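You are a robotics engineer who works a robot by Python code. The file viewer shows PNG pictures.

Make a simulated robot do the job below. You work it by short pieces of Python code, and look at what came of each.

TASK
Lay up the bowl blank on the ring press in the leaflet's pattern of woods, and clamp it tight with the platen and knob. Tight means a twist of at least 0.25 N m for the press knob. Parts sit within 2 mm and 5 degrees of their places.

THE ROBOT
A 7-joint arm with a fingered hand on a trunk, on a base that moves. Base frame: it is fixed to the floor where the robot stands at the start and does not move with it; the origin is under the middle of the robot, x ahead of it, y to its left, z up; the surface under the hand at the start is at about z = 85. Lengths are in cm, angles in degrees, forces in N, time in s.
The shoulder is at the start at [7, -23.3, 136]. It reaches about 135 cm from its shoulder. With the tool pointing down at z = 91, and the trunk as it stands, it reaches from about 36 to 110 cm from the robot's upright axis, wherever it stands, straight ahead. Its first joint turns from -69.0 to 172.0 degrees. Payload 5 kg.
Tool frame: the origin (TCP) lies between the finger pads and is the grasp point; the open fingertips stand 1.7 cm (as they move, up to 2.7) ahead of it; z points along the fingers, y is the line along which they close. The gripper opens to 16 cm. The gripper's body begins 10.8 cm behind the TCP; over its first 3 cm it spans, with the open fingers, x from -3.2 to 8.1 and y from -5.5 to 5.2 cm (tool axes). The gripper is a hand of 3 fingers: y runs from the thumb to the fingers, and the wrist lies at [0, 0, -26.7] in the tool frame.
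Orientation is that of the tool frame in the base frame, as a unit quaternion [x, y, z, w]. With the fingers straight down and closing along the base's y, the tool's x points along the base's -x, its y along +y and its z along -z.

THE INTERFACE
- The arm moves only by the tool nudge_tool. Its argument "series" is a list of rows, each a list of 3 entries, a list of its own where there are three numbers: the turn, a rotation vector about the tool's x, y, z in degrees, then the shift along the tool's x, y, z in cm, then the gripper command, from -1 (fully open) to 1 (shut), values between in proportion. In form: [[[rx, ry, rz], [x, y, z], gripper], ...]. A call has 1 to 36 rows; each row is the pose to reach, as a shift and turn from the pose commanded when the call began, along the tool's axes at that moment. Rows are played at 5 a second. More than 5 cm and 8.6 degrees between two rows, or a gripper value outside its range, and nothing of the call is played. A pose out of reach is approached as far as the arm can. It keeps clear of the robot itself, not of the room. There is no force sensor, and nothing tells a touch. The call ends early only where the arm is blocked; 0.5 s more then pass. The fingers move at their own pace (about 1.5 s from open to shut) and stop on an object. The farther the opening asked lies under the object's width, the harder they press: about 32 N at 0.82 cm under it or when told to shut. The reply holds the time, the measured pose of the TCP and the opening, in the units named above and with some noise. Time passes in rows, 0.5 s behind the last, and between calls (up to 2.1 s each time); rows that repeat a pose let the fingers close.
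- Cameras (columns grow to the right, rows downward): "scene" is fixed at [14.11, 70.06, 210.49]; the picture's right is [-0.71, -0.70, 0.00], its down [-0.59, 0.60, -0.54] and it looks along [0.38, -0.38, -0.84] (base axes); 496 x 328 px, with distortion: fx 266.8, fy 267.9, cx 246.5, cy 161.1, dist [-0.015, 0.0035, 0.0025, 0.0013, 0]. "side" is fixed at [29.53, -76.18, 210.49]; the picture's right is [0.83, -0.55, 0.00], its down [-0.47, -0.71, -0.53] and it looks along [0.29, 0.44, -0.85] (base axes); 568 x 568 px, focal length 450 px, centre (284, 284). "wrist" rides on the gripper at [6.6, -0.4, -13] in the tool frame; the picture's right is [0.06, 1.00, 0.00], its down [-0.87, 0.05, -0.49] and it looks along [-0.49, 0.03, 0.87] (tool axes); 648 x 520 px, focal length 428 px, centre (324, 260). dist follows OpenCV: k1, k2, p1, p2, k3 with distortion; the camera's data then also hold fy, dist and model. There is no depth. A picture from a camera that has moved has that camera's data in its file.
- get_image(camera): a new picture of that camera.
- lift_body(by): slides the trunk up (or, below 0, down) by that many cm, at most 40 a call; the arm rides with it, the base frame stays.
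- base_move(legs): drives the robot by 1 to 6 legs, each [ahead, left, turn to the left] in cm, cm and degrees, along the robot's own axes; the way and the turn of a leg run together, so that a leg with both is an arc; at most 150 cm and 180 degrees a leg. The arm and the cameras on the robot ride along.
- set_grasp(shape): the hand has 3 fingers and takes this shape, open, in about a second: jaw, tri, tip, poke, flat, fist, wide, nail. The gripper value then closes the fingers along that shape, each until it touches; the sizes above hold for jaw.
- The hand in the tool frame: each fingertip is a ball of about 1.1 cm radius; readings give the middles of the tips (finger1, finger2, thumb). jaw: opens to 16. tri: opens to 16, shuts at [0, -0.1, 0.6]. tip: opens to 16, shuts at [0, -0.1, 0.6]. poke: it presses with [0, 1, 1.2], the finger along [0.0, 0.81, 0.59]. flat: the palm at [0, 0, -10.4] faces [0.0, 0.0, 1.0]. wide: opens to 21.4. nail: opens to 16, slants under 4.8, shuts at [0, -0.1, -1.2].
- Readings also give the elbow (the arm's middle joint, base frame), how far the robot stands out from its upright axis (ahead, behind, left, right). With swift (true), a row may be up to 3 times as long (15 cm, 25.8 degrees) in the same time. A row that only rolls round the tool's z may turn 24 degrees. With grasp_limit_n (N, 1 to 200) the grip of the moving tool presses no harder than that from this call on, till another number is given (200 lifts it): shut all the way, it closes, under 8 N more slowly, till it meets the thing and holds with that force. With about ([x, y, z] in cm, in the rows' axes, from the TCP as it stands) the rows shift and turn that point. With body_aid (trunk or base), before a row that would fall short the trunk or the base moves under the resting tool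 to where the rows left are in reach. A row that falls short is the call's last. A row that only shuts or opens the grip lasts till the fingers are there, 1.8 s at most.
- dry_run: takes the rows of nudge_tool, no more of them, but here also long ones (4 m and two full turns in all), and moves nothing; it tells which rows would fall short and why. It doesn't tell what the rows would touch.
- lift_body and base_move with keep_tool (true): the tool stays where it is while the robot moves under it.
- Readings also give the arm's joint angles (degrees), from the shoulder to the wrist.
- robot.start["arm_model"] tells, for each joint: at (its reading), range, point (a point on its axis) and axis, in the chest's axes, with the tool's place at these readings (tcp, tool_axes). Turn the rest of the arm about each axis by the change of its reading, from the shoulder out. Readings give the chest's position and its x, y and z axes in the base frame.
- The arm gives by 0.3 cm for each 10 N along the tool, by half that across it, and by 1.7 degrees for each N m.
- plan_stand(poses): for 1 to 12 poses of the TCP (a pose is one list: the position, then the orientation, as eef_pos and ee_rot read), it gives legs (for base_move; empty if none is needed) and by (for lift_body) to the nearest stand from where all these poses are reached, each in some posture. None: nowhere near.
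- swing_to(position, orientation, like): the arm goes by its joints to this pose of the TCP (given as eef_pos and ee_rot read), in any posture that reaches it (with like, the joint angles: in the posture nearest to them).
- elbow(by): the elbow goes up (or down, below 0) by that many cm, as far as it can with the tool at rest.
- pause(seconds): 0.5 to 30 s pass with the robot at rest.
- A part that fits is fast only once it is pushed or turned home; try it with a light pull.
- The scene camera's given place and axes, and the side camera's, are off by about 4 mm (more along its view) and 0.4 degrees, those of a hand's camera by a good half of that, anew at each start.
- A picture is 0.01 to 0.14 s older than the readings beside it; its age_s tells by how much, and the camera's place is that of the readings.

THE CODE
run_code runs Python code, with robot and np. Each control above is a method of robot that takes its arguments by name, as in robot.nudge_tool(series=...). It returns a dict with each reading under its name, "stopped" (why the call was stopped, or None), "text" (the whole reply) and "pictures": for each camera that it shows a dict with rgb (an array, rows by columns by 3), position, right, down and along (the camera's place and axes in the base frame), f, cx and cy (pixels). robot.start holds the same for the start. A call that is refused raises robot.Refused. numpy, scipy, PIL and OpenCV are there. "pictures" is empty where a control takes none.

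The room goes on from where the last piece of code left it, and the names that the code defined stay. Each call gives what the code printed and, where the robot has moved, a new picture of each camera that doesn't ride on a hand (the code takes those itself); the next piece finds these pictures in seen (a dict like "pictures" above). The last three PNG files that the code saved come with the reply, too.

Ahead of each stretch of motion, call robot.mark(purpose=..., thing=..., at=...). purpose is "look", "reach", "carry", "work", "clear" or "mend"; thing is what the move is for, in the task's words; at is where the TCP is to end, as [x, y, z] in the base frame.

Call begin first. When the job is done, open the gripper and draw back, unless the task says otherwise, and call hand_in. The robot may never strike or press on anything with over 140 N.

Request:
begin()

```text
The code runs in /workdir/runs/start0.
time_s: 0.0
eef_pos: [66.94, 18.69, 113.81]
ee_rot: [0.001, 1.0, -0.001, -0.001]
gripper_width: 16.01
shape: jaw
fingertips: [[1.46, 9.05, 0.7], [-1.49, 8.97, 0.69], [-0.11, -9.23, 0.47]]
joint angles: [111.6, 3.8, -99.7, 97.8, -78.9, 20.0, 94.1]
elbow: [59.54, -23.35, 156.16]
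trunk travel left (down, up): [-75.0, 19.0]
robot x, y, heading: [-0.02, -0.06, -0.0]
stands out: [71.9, 28.0, 29.0, 31.8]
chest position: [0.69, -0.21, 135.89]
chest axes: [[1.0, 0.0, -0.0048], [0.0, 1.0, 0.0012], [0.0048, -0.0012, 1.0]]
at 0 s; pictures: scene, side
```

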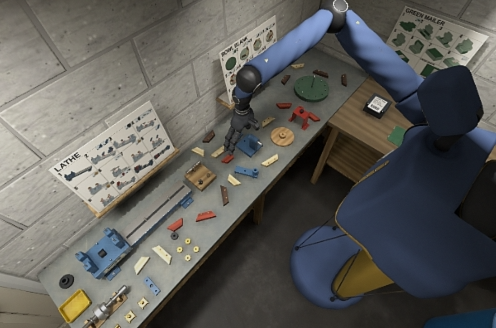

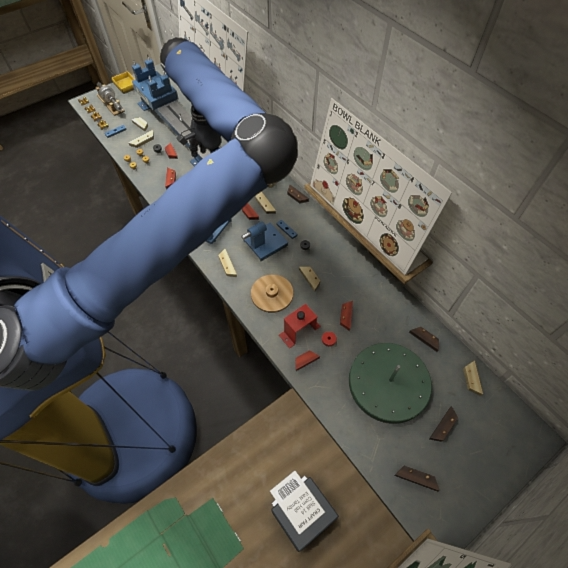

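```python
import numpy as np, cv2, json
from PIL import Image
print({k:(v if k not in('pictures',) else None) for k,v in robot.start.items()})
r=robot.get_image(camera='wrist')
print(r.keys()); print(r['text'])
p=r['pictures']['wrist']; print({k:v for k,v in p.items() if k!='rgb'})
Image.fromarray(p['rgb']).save('w0.png')
r=robot.get_image(camera='side'); s=r['pictures']['side']
Image.fromarray(s['rgb']).resize((1704,1704),Image.LANCZOS).save('side0.png')
r=robot.get_image(camera='scene'); s2=r['pictures']['scene']
print({k:v for k,v in s2.items() if k!='rgb'})
Image.fromarray(s2['rgb']).resize((496*4,328*4),Image.LANCZOS).save('scene0.png')
```

```text
{'stopped': None, 'text': 'time_s: 0.0\neef_pos: [66.94, 18.69, 113.81]\nee_rot: [0.001, 1.0, -0.001, -0.001]\ngripper_width: 16.01\nshape: jaw\nfingertips: [[1.46, 9.05, 0.7], [-1.49, 8.97, 0.69], [-0.11, -9.23, 0.47]]\njoint angles: [111.6, 3.8, -99.7, 97.8, -78.9, 20.0, 94.1]\nelbow: [59.54, -23.35, 156.16]\ntrunk travel left (down, up): [-75.0, 19.0]\nrobot x, y, heading: [-0.02, -0.06, -0.0]\nstands out: [71.9, 28.0, 29.0, 31.8]\nchest position: [0.69, -0.21, 135.89]\nchest axes: [[1.0, 0.0, -0.0048], [0.0, 1.0, 0.0012], [0.0048, -0.0012, 1.0]]', 'time_s': 0.0, 'eef_pos': [66.94, 18.69, 113.81], 'ee_rot': [0.001, 1.0, -0.001, -0.001], 'gripper_width': 16.01, 'shape': 'jaw', 'fingertips': [[1.46, 9.05, 0.7], [-1.49, 8.97, 0.69], [-0.11, -9.23, 0.47]], 'joint angles': [111.6, 3.8, -99.7, 97.8, -78.9, 20.0, 94.1], 'elbow': [59.54, -23.35, 156.16], 'trunk travel left (down, up)': [-75.0, 19.0], 'robot x, y, heading': [-0.02, -0.06, -0.0], 'stands out': [71.9, 28.0, 29.0, 31.8], 'chest position': [0.69, -0.21, 135.89], 'chest axes': [[1.0, 0.0, -0.0048], [0.0, 1.0, 0.0012], [0.0048, -0.0012, 1.0]], 'pictures': None, 'arm_model':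 {'at': [111.6, 3.77, -99.72, 97.75, -78.91, 20.03, 94.12], 'range': [[-66.0, 170.0], [-23.0, 147.0], [-147.0, 147.0], [2.0, 144.0], [-84.0, 84.0], [-115.0, 115.0], [-172.0, 172.0]], 'point': [[6.34, -14.36, 0.1], [6.34, -23.16, 0.11], [21.94, -24.25, 6.38], [58.81, -23.11, 20.49], [62.2, 18.85, 14.06], [65.5, 19.06, 5.24], [65.54, 19.05, -0.26]], 'axis': [[0.0, -1.0, 0.0012], [0.3725, -0.0011, -0.928], [0.926, -0.0653, 0.3718], [-0.3569, 0.1695, 0.9186], [0.9341, 0.068, 0.3504], [-0.0717, 0.9974, -0.0026], [0.0086, -0.002, -1.0]], 'slides': [False, False, False, False, False, False, False], 'tcp': [65.72, 19.01, -21.43], 'tool_axes': [[-1.0, 0.0002, -0.0086], [0.0002, 1.0, -0.002], [0.0086, -0.002, -1.0]]}}
dict_keys(['stopped', 'text', 'taken', 'pictures'])
taken
{'position': array([ 60.36,  18.38, 126.76]), 'right': array([-0.0609,  0.9982, -0.0013]), 'down': array([0.8698, 0.0537, 0.4906]), 'along': array([ 0.4897,  0.0287, -0.8714]), 'f': 428.4, 'cx': 324.0, 'cy': 260.0, 'age_s': 0.076}
{'position': array([ 14.11,  70.06, 210.49]), 'right': array([-0.7105, -0.7037,  0.    ]), 'down': array([-0.5926,  0.5983, -0.5393]), 'along': array([ 0.3795, -0.3832, -0.8421]), 'f': 266.8, 'cx': 246.5, 'cy': 161.1, 'fy': 267.9, 'dist': array([-0.015 ,  0.0035,  0.0025,  0.0013,  0.    ]), 'model': 'radial', 'age_s': 0.087}
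at 0 s; pictures: w0.png, side0.png, scene0.png
```

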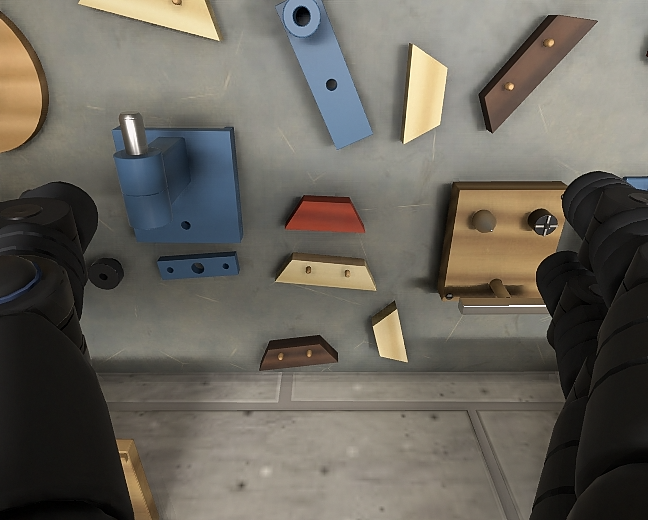

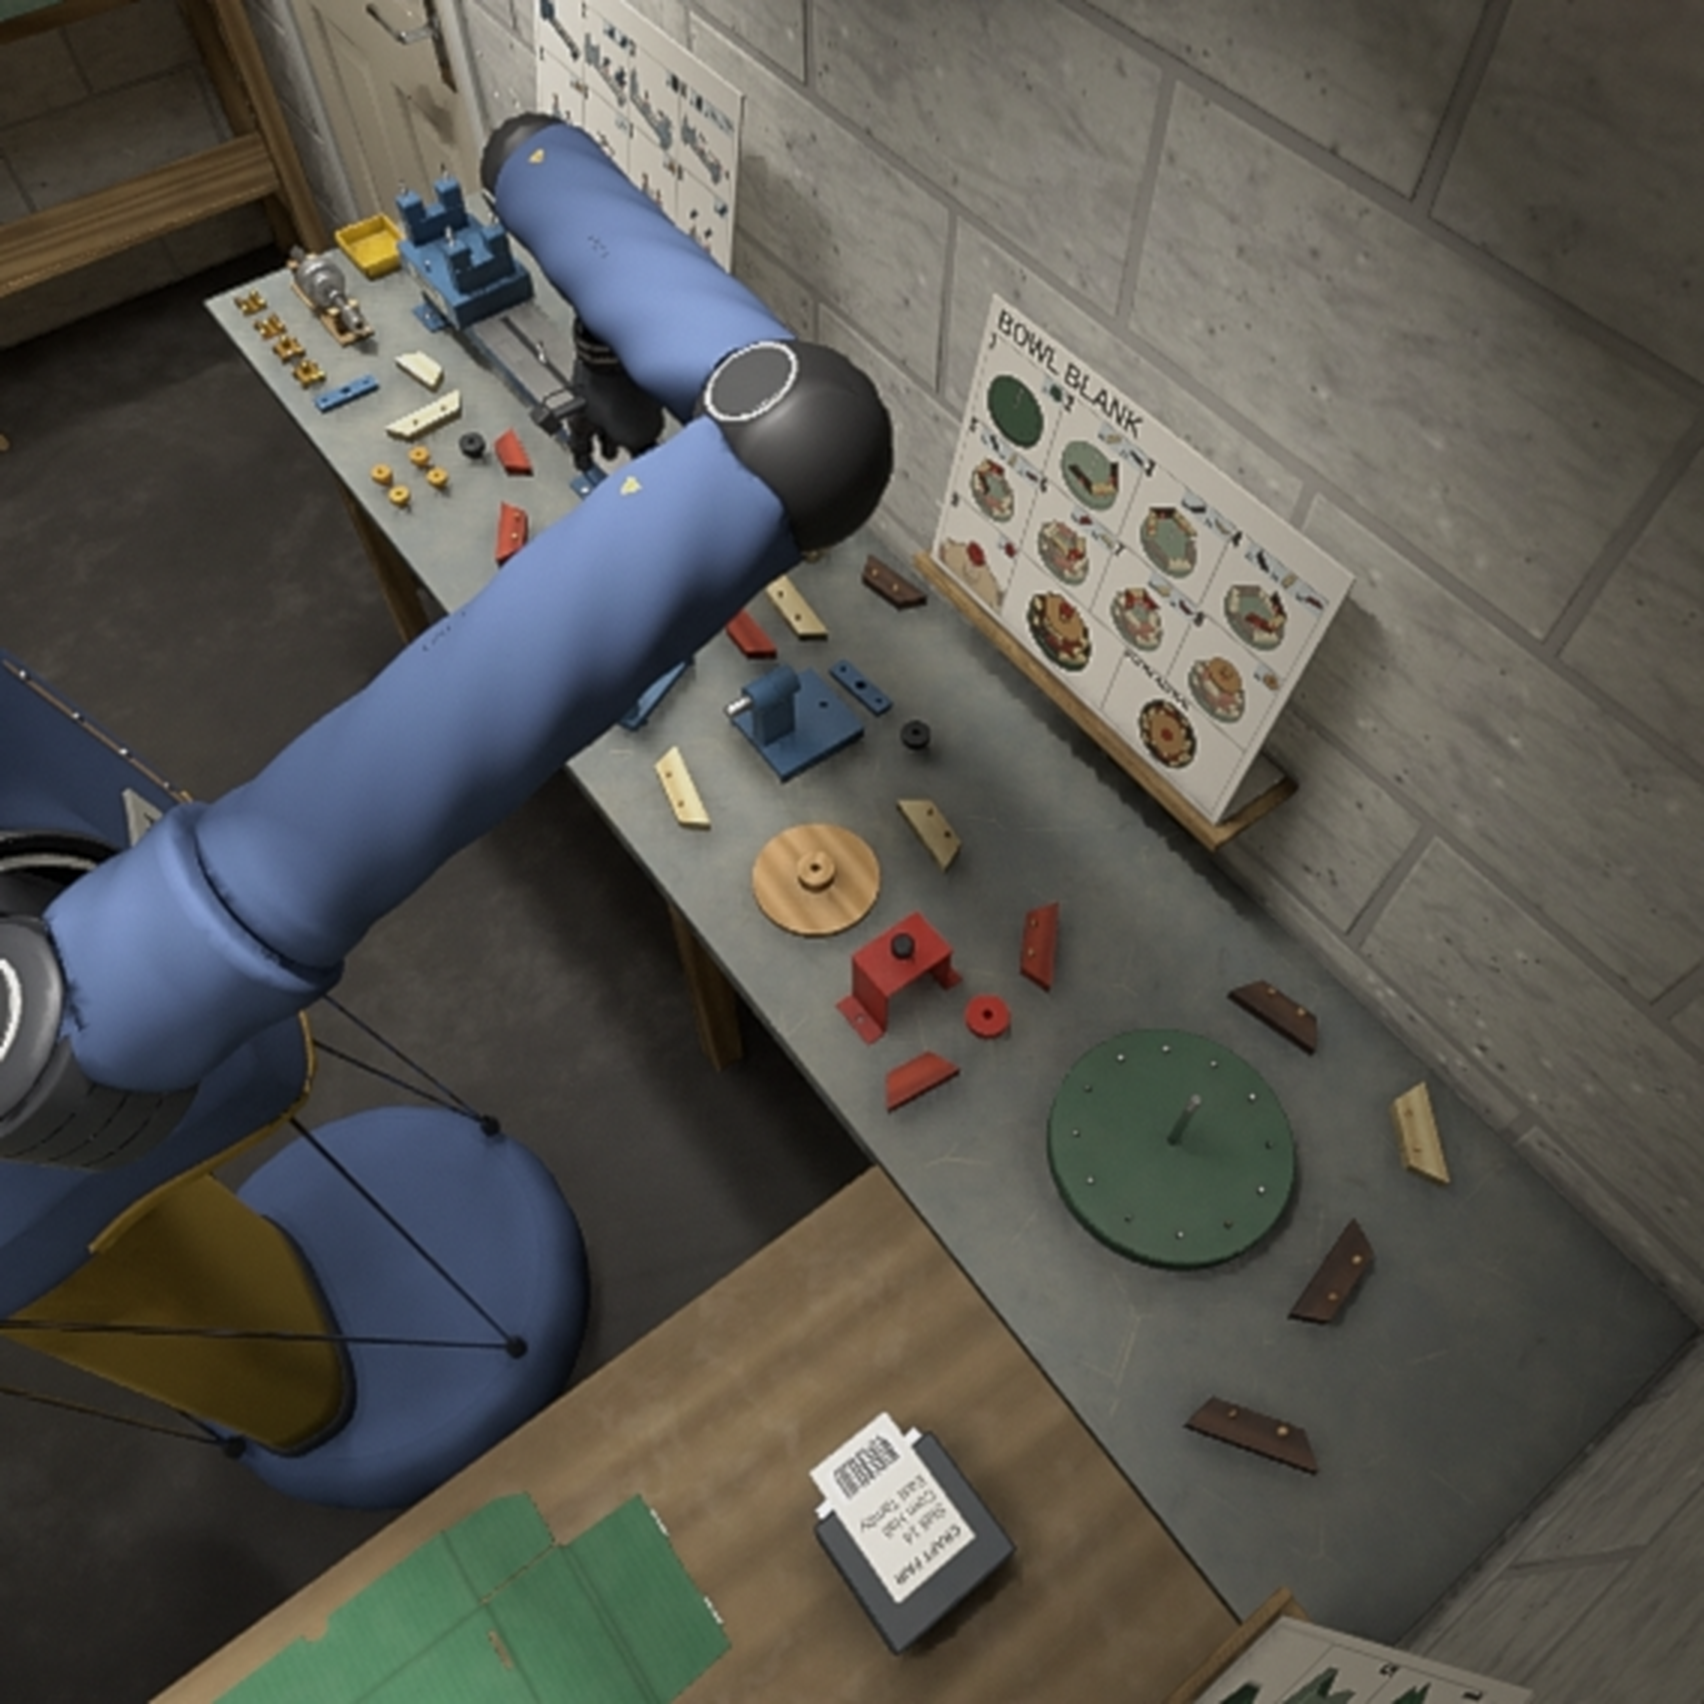

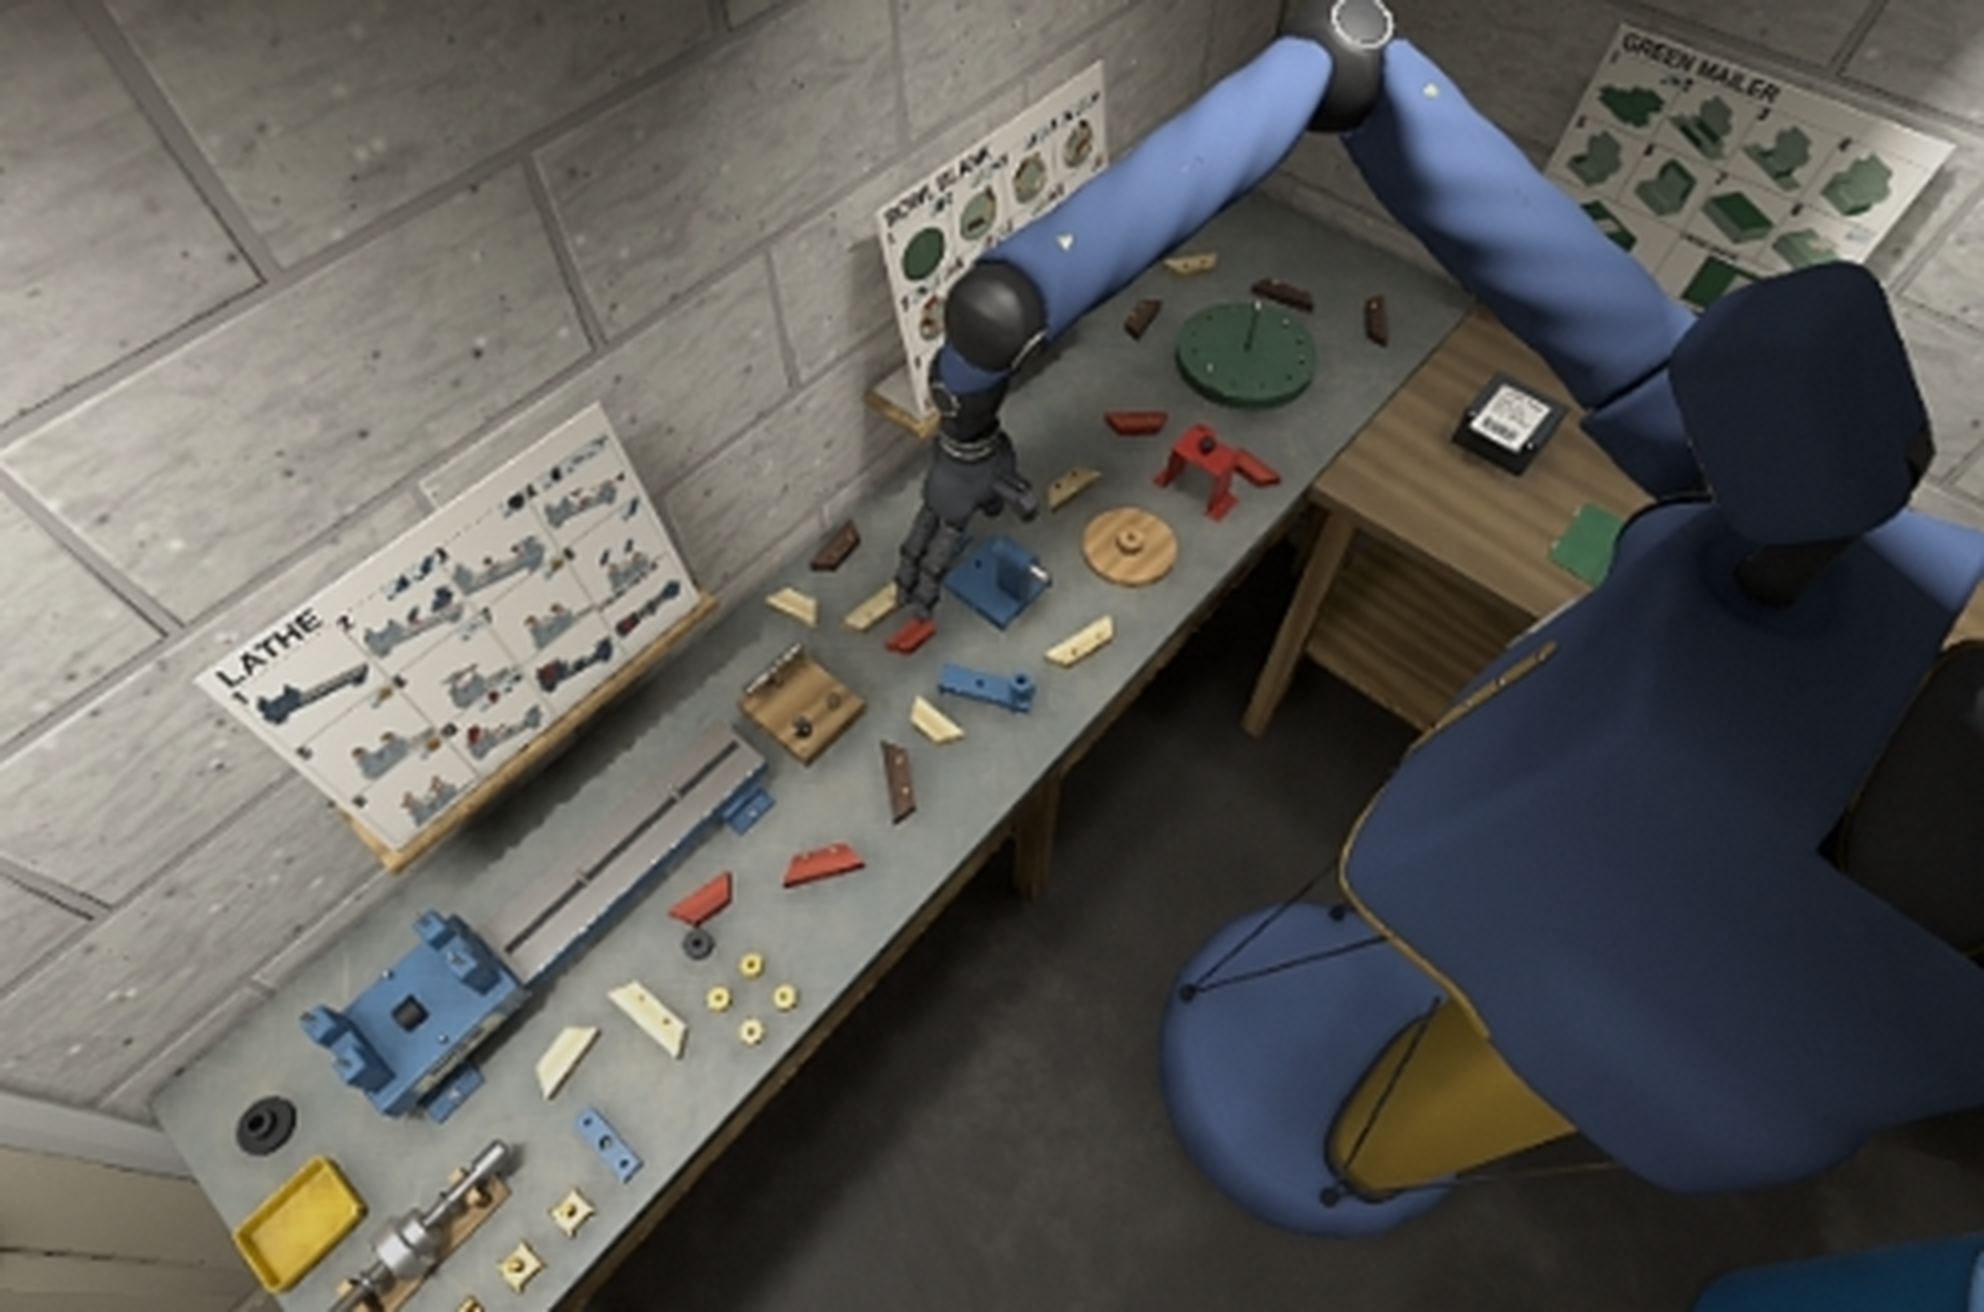

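```python
from scipy.spatial.transform import Rotation as Rot
np.set_printoptions(precision=2,suppress=True,linewidth=160)
def grab(cam,n=1):
    acc=0
    for i in range(n):
        p=robot.get_image(camera=cam)['pictures'][cam]; acc=acc+p['rgb'].astype(np.float32)
    p=dict(p); p['rgb']=np.clip(acc/n+.5,0,255).astype(np.uint8); return p
def Rcam(p):
    M=np.array([p['right'],p['down'],p['along']],float)
    U,_,Vt=np.linalg.svd(M); return U@Vt
def proj(p,X):
    X=np.asarray(X,float); c=(X-np.array(p['position']))@Rcam(p).T
    x=c[...,0]/c[...,2]; y=c[...,1]/c[...,2]
    if 'dist' in p:
        k1,k2,p1,p2,k3=p['dist']; r2=x*x+y*y; d=1+k1*r2+k2*r2*r2+k3*r2**3
        x,y=x*d+2*p1*x*y+p2*(r2+2*x*x), y*d+p1*(r2+2*y*y)+2*p2*x*y
    return np.stack([p['f']*x+p['cx'],p.get('fy',p['f'])*y+p['cy']],-1)
def ray(p,uv):
    uv=np.asarray(uv,float)
    x=(uv[...,0]-p['cx'])/p['f']; y=(uv[...,1]-p['cy'])/p.get('fy',p['f'])
    if 'dist' in p:
        k1,k2,p1,p2,k3=p['dist']; x0,y0=x,y
        for i in range(8):
            r2=x*x+y*y; d=1+k1*r2+k2*r2*r2+k3*r2**3
            x,y=(x0-2*p1*x*y-p2*(r2+2*x*x))/d,(y0-p1*(r2+2*y*y)-2*p2*x*y)/d
    return np.stack([x,y,np.ones_like(x)],-1)@Rcam(p)
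def hit(p,uv,z):
    d=ray(p,uv); o=np.array(p['position']); t=(z-o[2])/d[...,2]
    return o+d*t[...,None]
def tri(obs):
    A=np.zeros((3,3));b=np.zeros(3)
    for p,uv in obs:
        d=ray(p,uv); d/=np.linalg.norm(d); P=np.eye(3)-np.outer(d,d); A+=P; b+=P@np.array(p['position'])
    X=np.linalg.solve(A,b); return X,[proj(p,X)-np.array(uv) for p,uv in obs]
def ortho(p,x0,x1,y0,y1,z,s=10,grid=5,gain=1.0):
    # picture: right = -y, up = +x
    xs=x1-(np.arange(int((x1-x0)*s))+.5)/s; ys=y1-(np.arange(int((y1-y0)*s))+.5)/s
    Y,X=np.meshgrid(ys,xs); uv=proj(p,np.stack([X,Y,np.full_like(X,z)],-1)).astype(np.float32)
    im=cv2.remap(p['rgb'],uv[...,0]-.5,uv[...,1]-.5,cv2.INTER_CUBIC)
    im=np.clip(im*gain,0,255).astype(np.uint8)
    if grid:
        for x in np.arange(np.ceil(x0/grid)*grid,x1,grid):
            v=int((x1-x)*s); cv2.line(im,(0,v),(12,v),(0,255,255),1); cv2.putText(im,'%g'%x,(14,v+4),0,.45,(0,255,255),1)
            for y in np.arange(np.ceil(y0/grid)*grid,y1,grid):
                u=int((y1-y)*s); cv2.circle(im,(u,v),1,(0,255,255),-1)
        for y in np.arange(np.ceil(y0/grid)*grid,y1,grid):
            u=int((y1-y)*s); cv2.line(im,(u,0),(u,12),(0,255,255),1); cv2.putText(im,'%g'%y,(u-10,26),0,.45,(0,255,255),1)
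    return im
def save(n,im): Image.fromarray(im).save(n)
W0=grab('wrist',4); S0=grab('side',12); C0=grab('scene',12)
save('a.png',ortho(S0,40,115,-90,40,86,s=14,gain=1.3))
save('b.png',ortho(C0,40,115,-20,110,86,s=14,gain=1.1))
save('c.png',cv2.resize(S0['rgb'][90:290,295:465],None,fx=8,fy=8,interpolation=cv2.INTER_CUBIC))
```

```text
at 0 s; pictures: a.png, b.png, c.png
```

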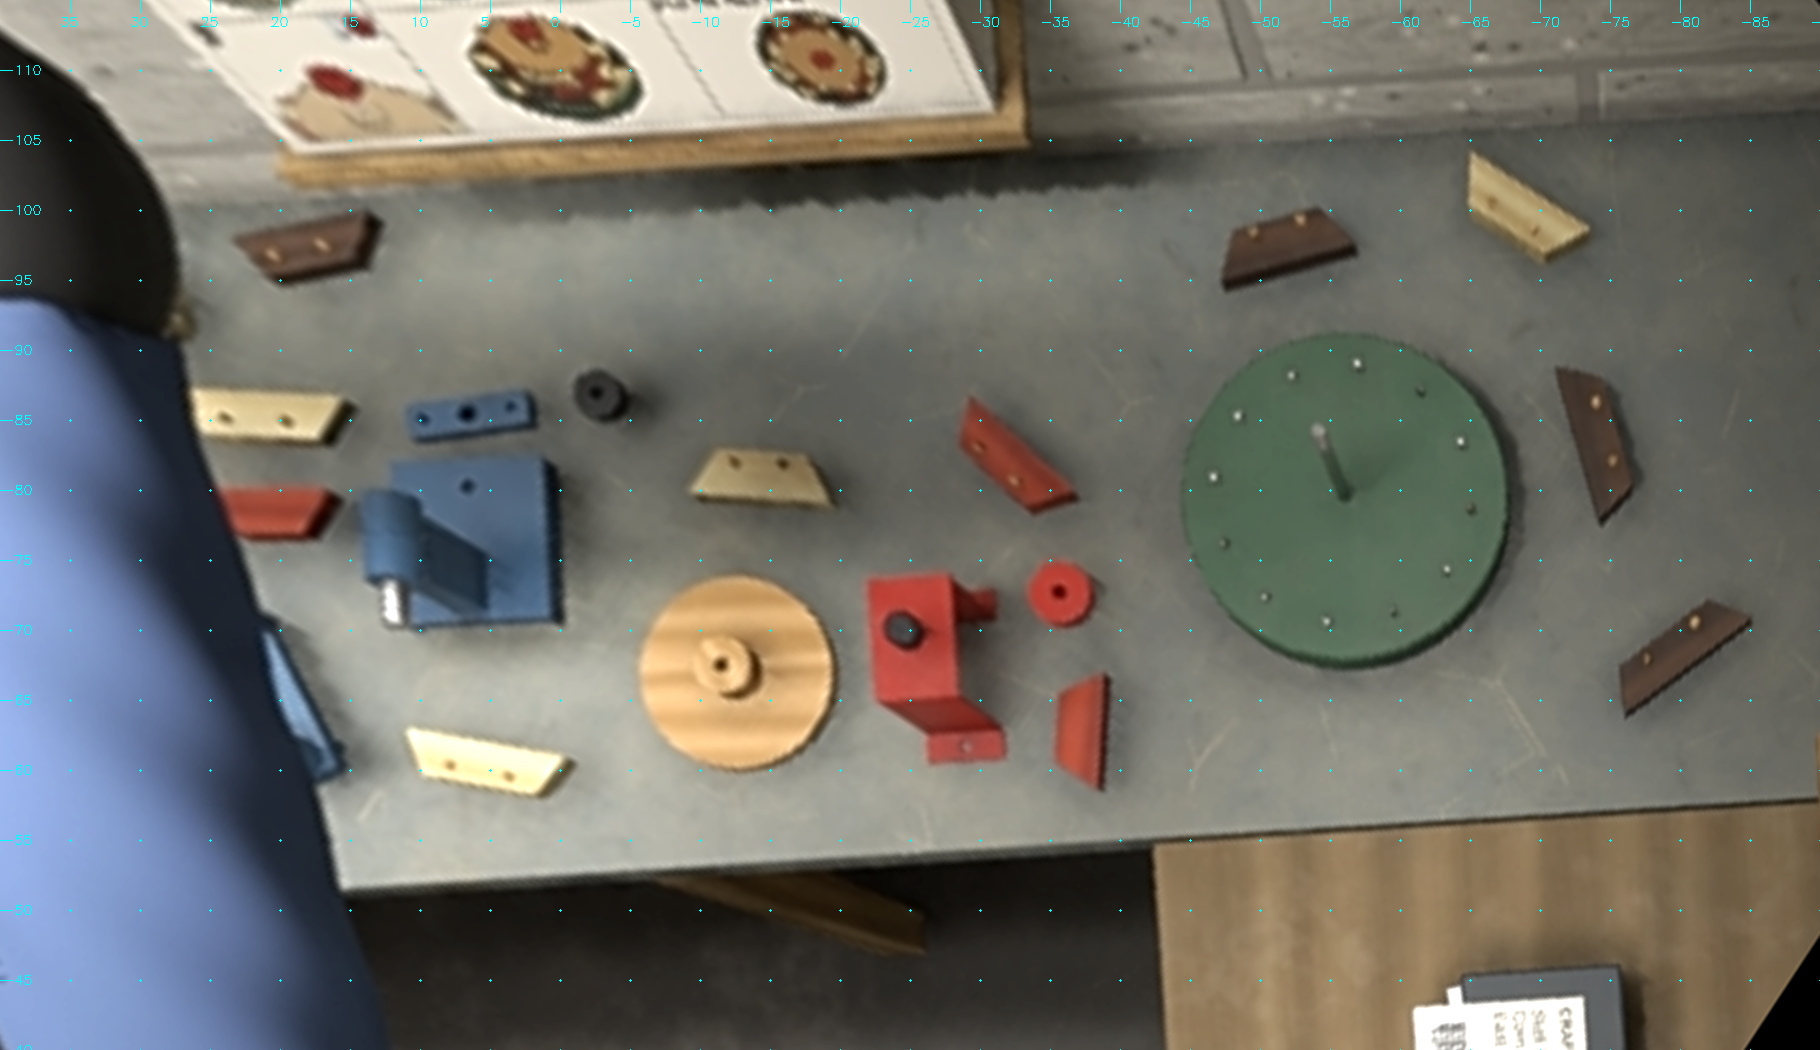

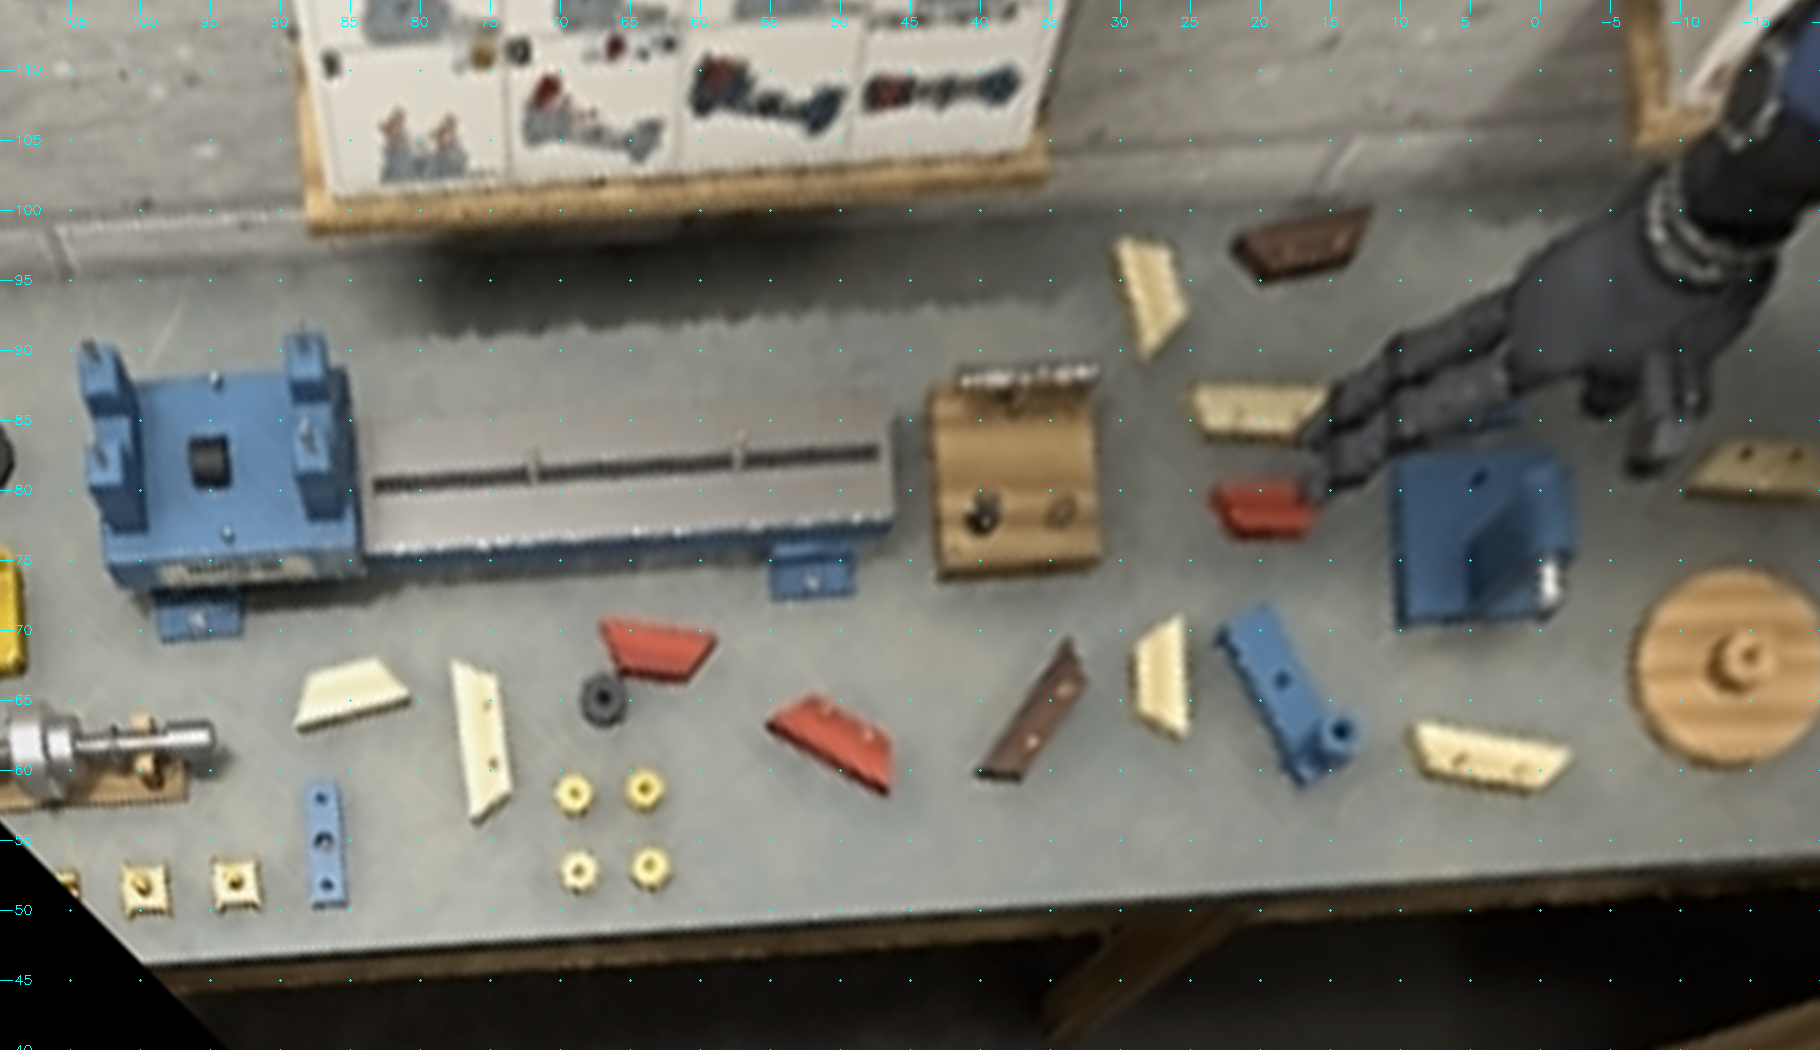

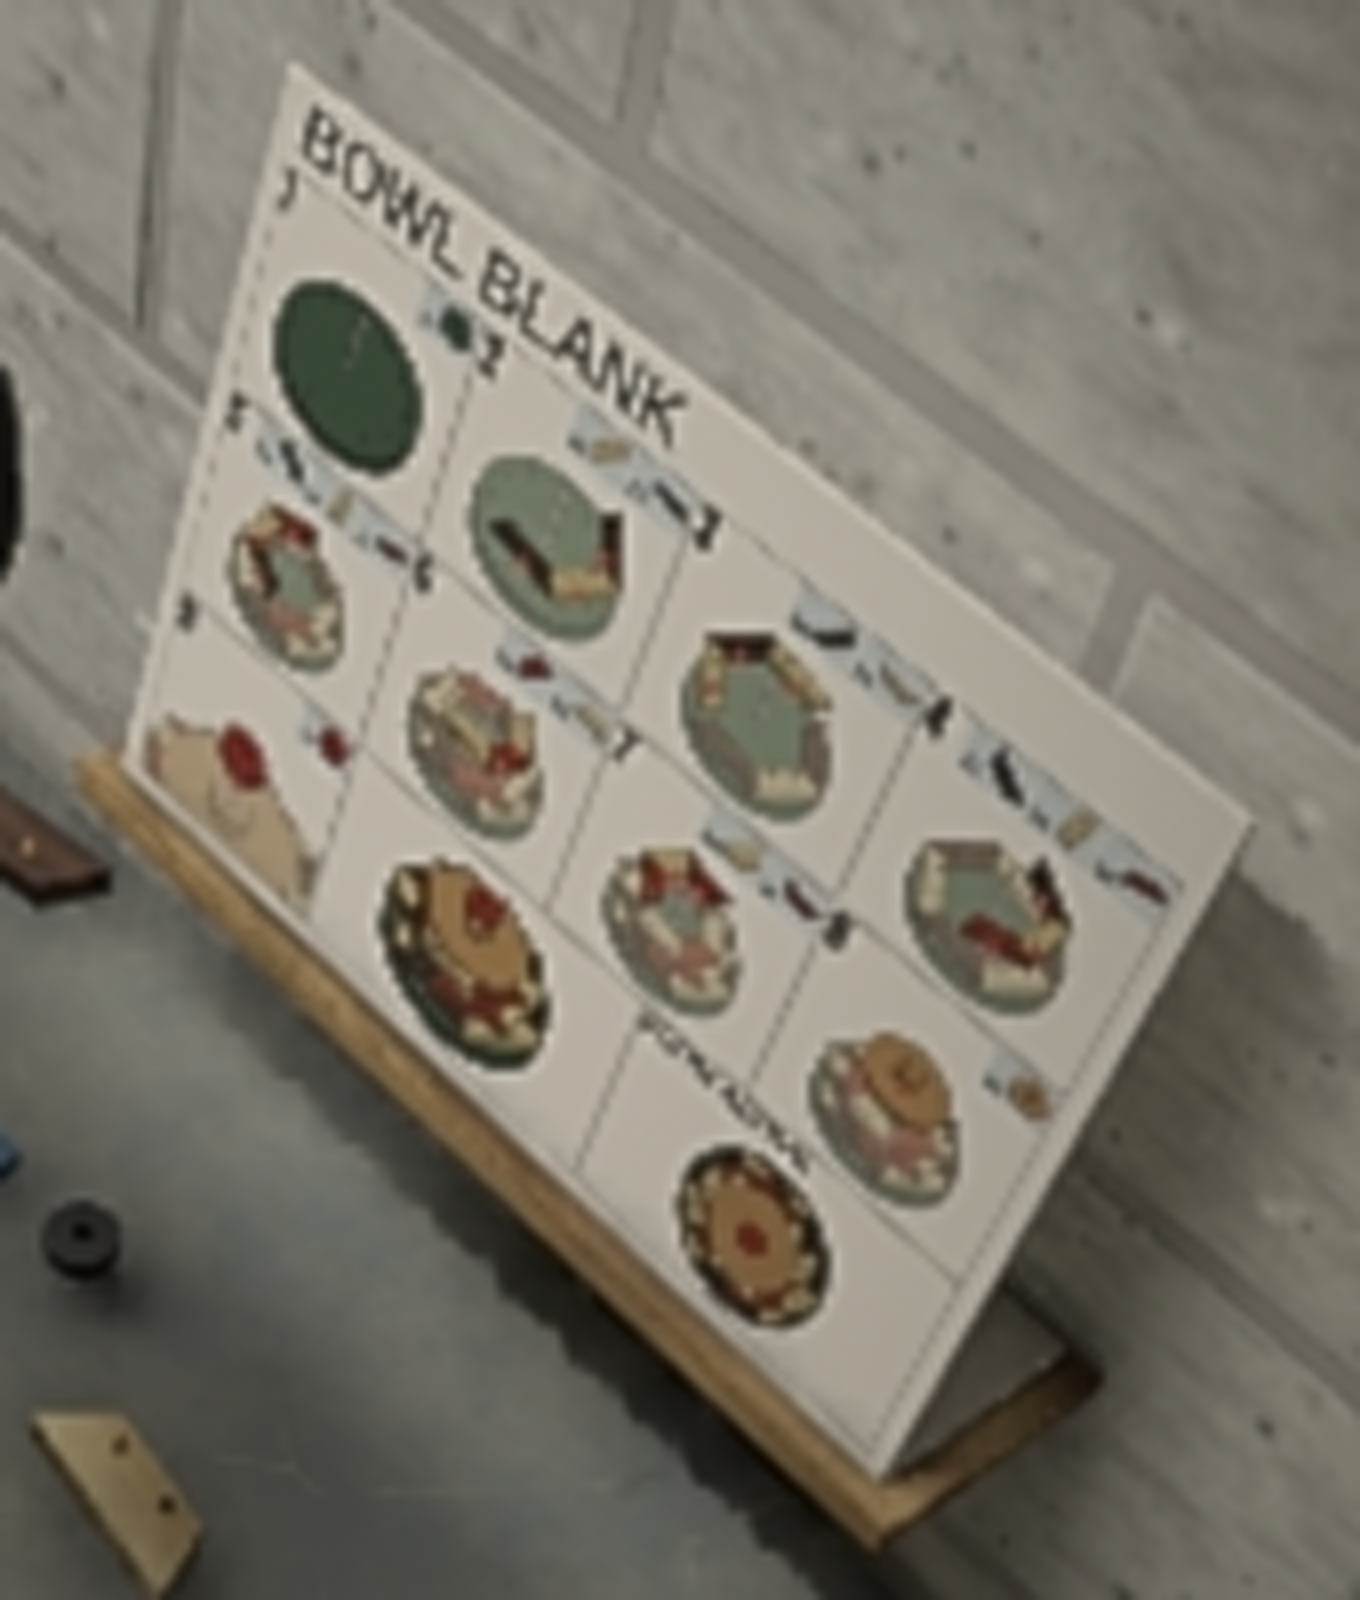

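```python
def sc(u,v): return (u/4,v/4)
def sd(u,v): return (u/3,v/3)
for n,a,b in [('TL',(331.25,97.75),sc(877,207)),('TR',(451.25,192.75),sc(1102,62)),('BL',(310.25,184.75),sc(922,416)),
              ('shelfL',sd(917,557),sc(925,430)),('rodtop',sd(1195,1100),sc(1258,303)),('rodbase',sd(1175,1142),sc(1249,348)),
              ('platen top',sd(815,868),sc(1131,538)),('guardknob',sd(903,945),sc(1207,442)),('bench corner',sd(877,1165),sc(1312,490))]:
    X,e=tri([(S0,a),(C0,b)]); print(n,X,np.array(e).ravel())
for i in range(6):
    p=robot.get_image(camera='wrist')['pictures']['wrist']; print(p['position'],p['right'],p['along'],p['age_s'])
print(hit(W0,np.array([[110,374],[320,372],[550,371]]),85))
print(hit(S0,np.array([sd(1700,1325),sd(1265,930)]),85))
save('a.png',cv2.resize(W0['rgb'],None,fx=3,fy=3,interpolation=cv2.INTER_CUBIC))
save('b.png',ortho(W0,55,105,-10,45,86.5,s=25))
```

```text
TL [ 97.18   3.44 135.99] [ 0.68 -1.07  0.4   0.61]
TR [ 99.94 -38.   135.39] [ 0.59 -0.72  0.19  0.35]
BL [ 92.08   3.31 106.87] [ 0.45 -0.55  0.27  0.32]
shelfL [ 90.81   4.23 106.12] [-0.07  0.08 -0.04 -0.05]
rodtop [ 78.89 -56.29  98.33] [ 0.4  -0.39  0.16  0.17]
rodbase [ 78.64 -56.77  89.02] [ 0.33 -0.32  0.14  0.14]
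platen top [ 66.72 -12.97  88.85] [ 0.27 -0.26  0.15  0.14]
guardknob [ 66.87 -28.78  96.58] [ 0.6  -0.58  0.31  0.28]
bench corner [ 54.79 -42.25  85.2 ] [-0.06  0.06 -0.03 -0.02]
[ 60.36  18.38 126.76] [-0.06  1.   -0.  ] [ 0.49  0.03 -0.87] 0.076
[ 60.36  18.38 126.76] [-0.06  1.   -0.  ] [ 0.49  0.03 -0.87] 0.076
[ 60.36  18.38 126.76] [-0.06  1.   -0.  ] [ 0.49  0.03 -0.87] 0.076
[ 60.36  18.38 126.76] [-0.06  1.   -0.  ] [ 0.49  0.03 -0.87] 0.076
[ 60.36  18.38 126.76] [-0.06  1.   -0.  ] [ 0.49  0.03 -0.87] 0.076
[ 60.36  18.38 126.76] [-0.06  1.   -0.  ] [ 0.49  0.03 -0.87] 0.076
[[102.76  -7.32  85.  ]
 [100.69  20.26  85.  ]
 [ 98.64  50.29  85.  ]]
[[108.3  -95.21  85.  ]
 [103.29 -43.62  85.  ]]
at 0 s; pictures: a.png, b.png
```

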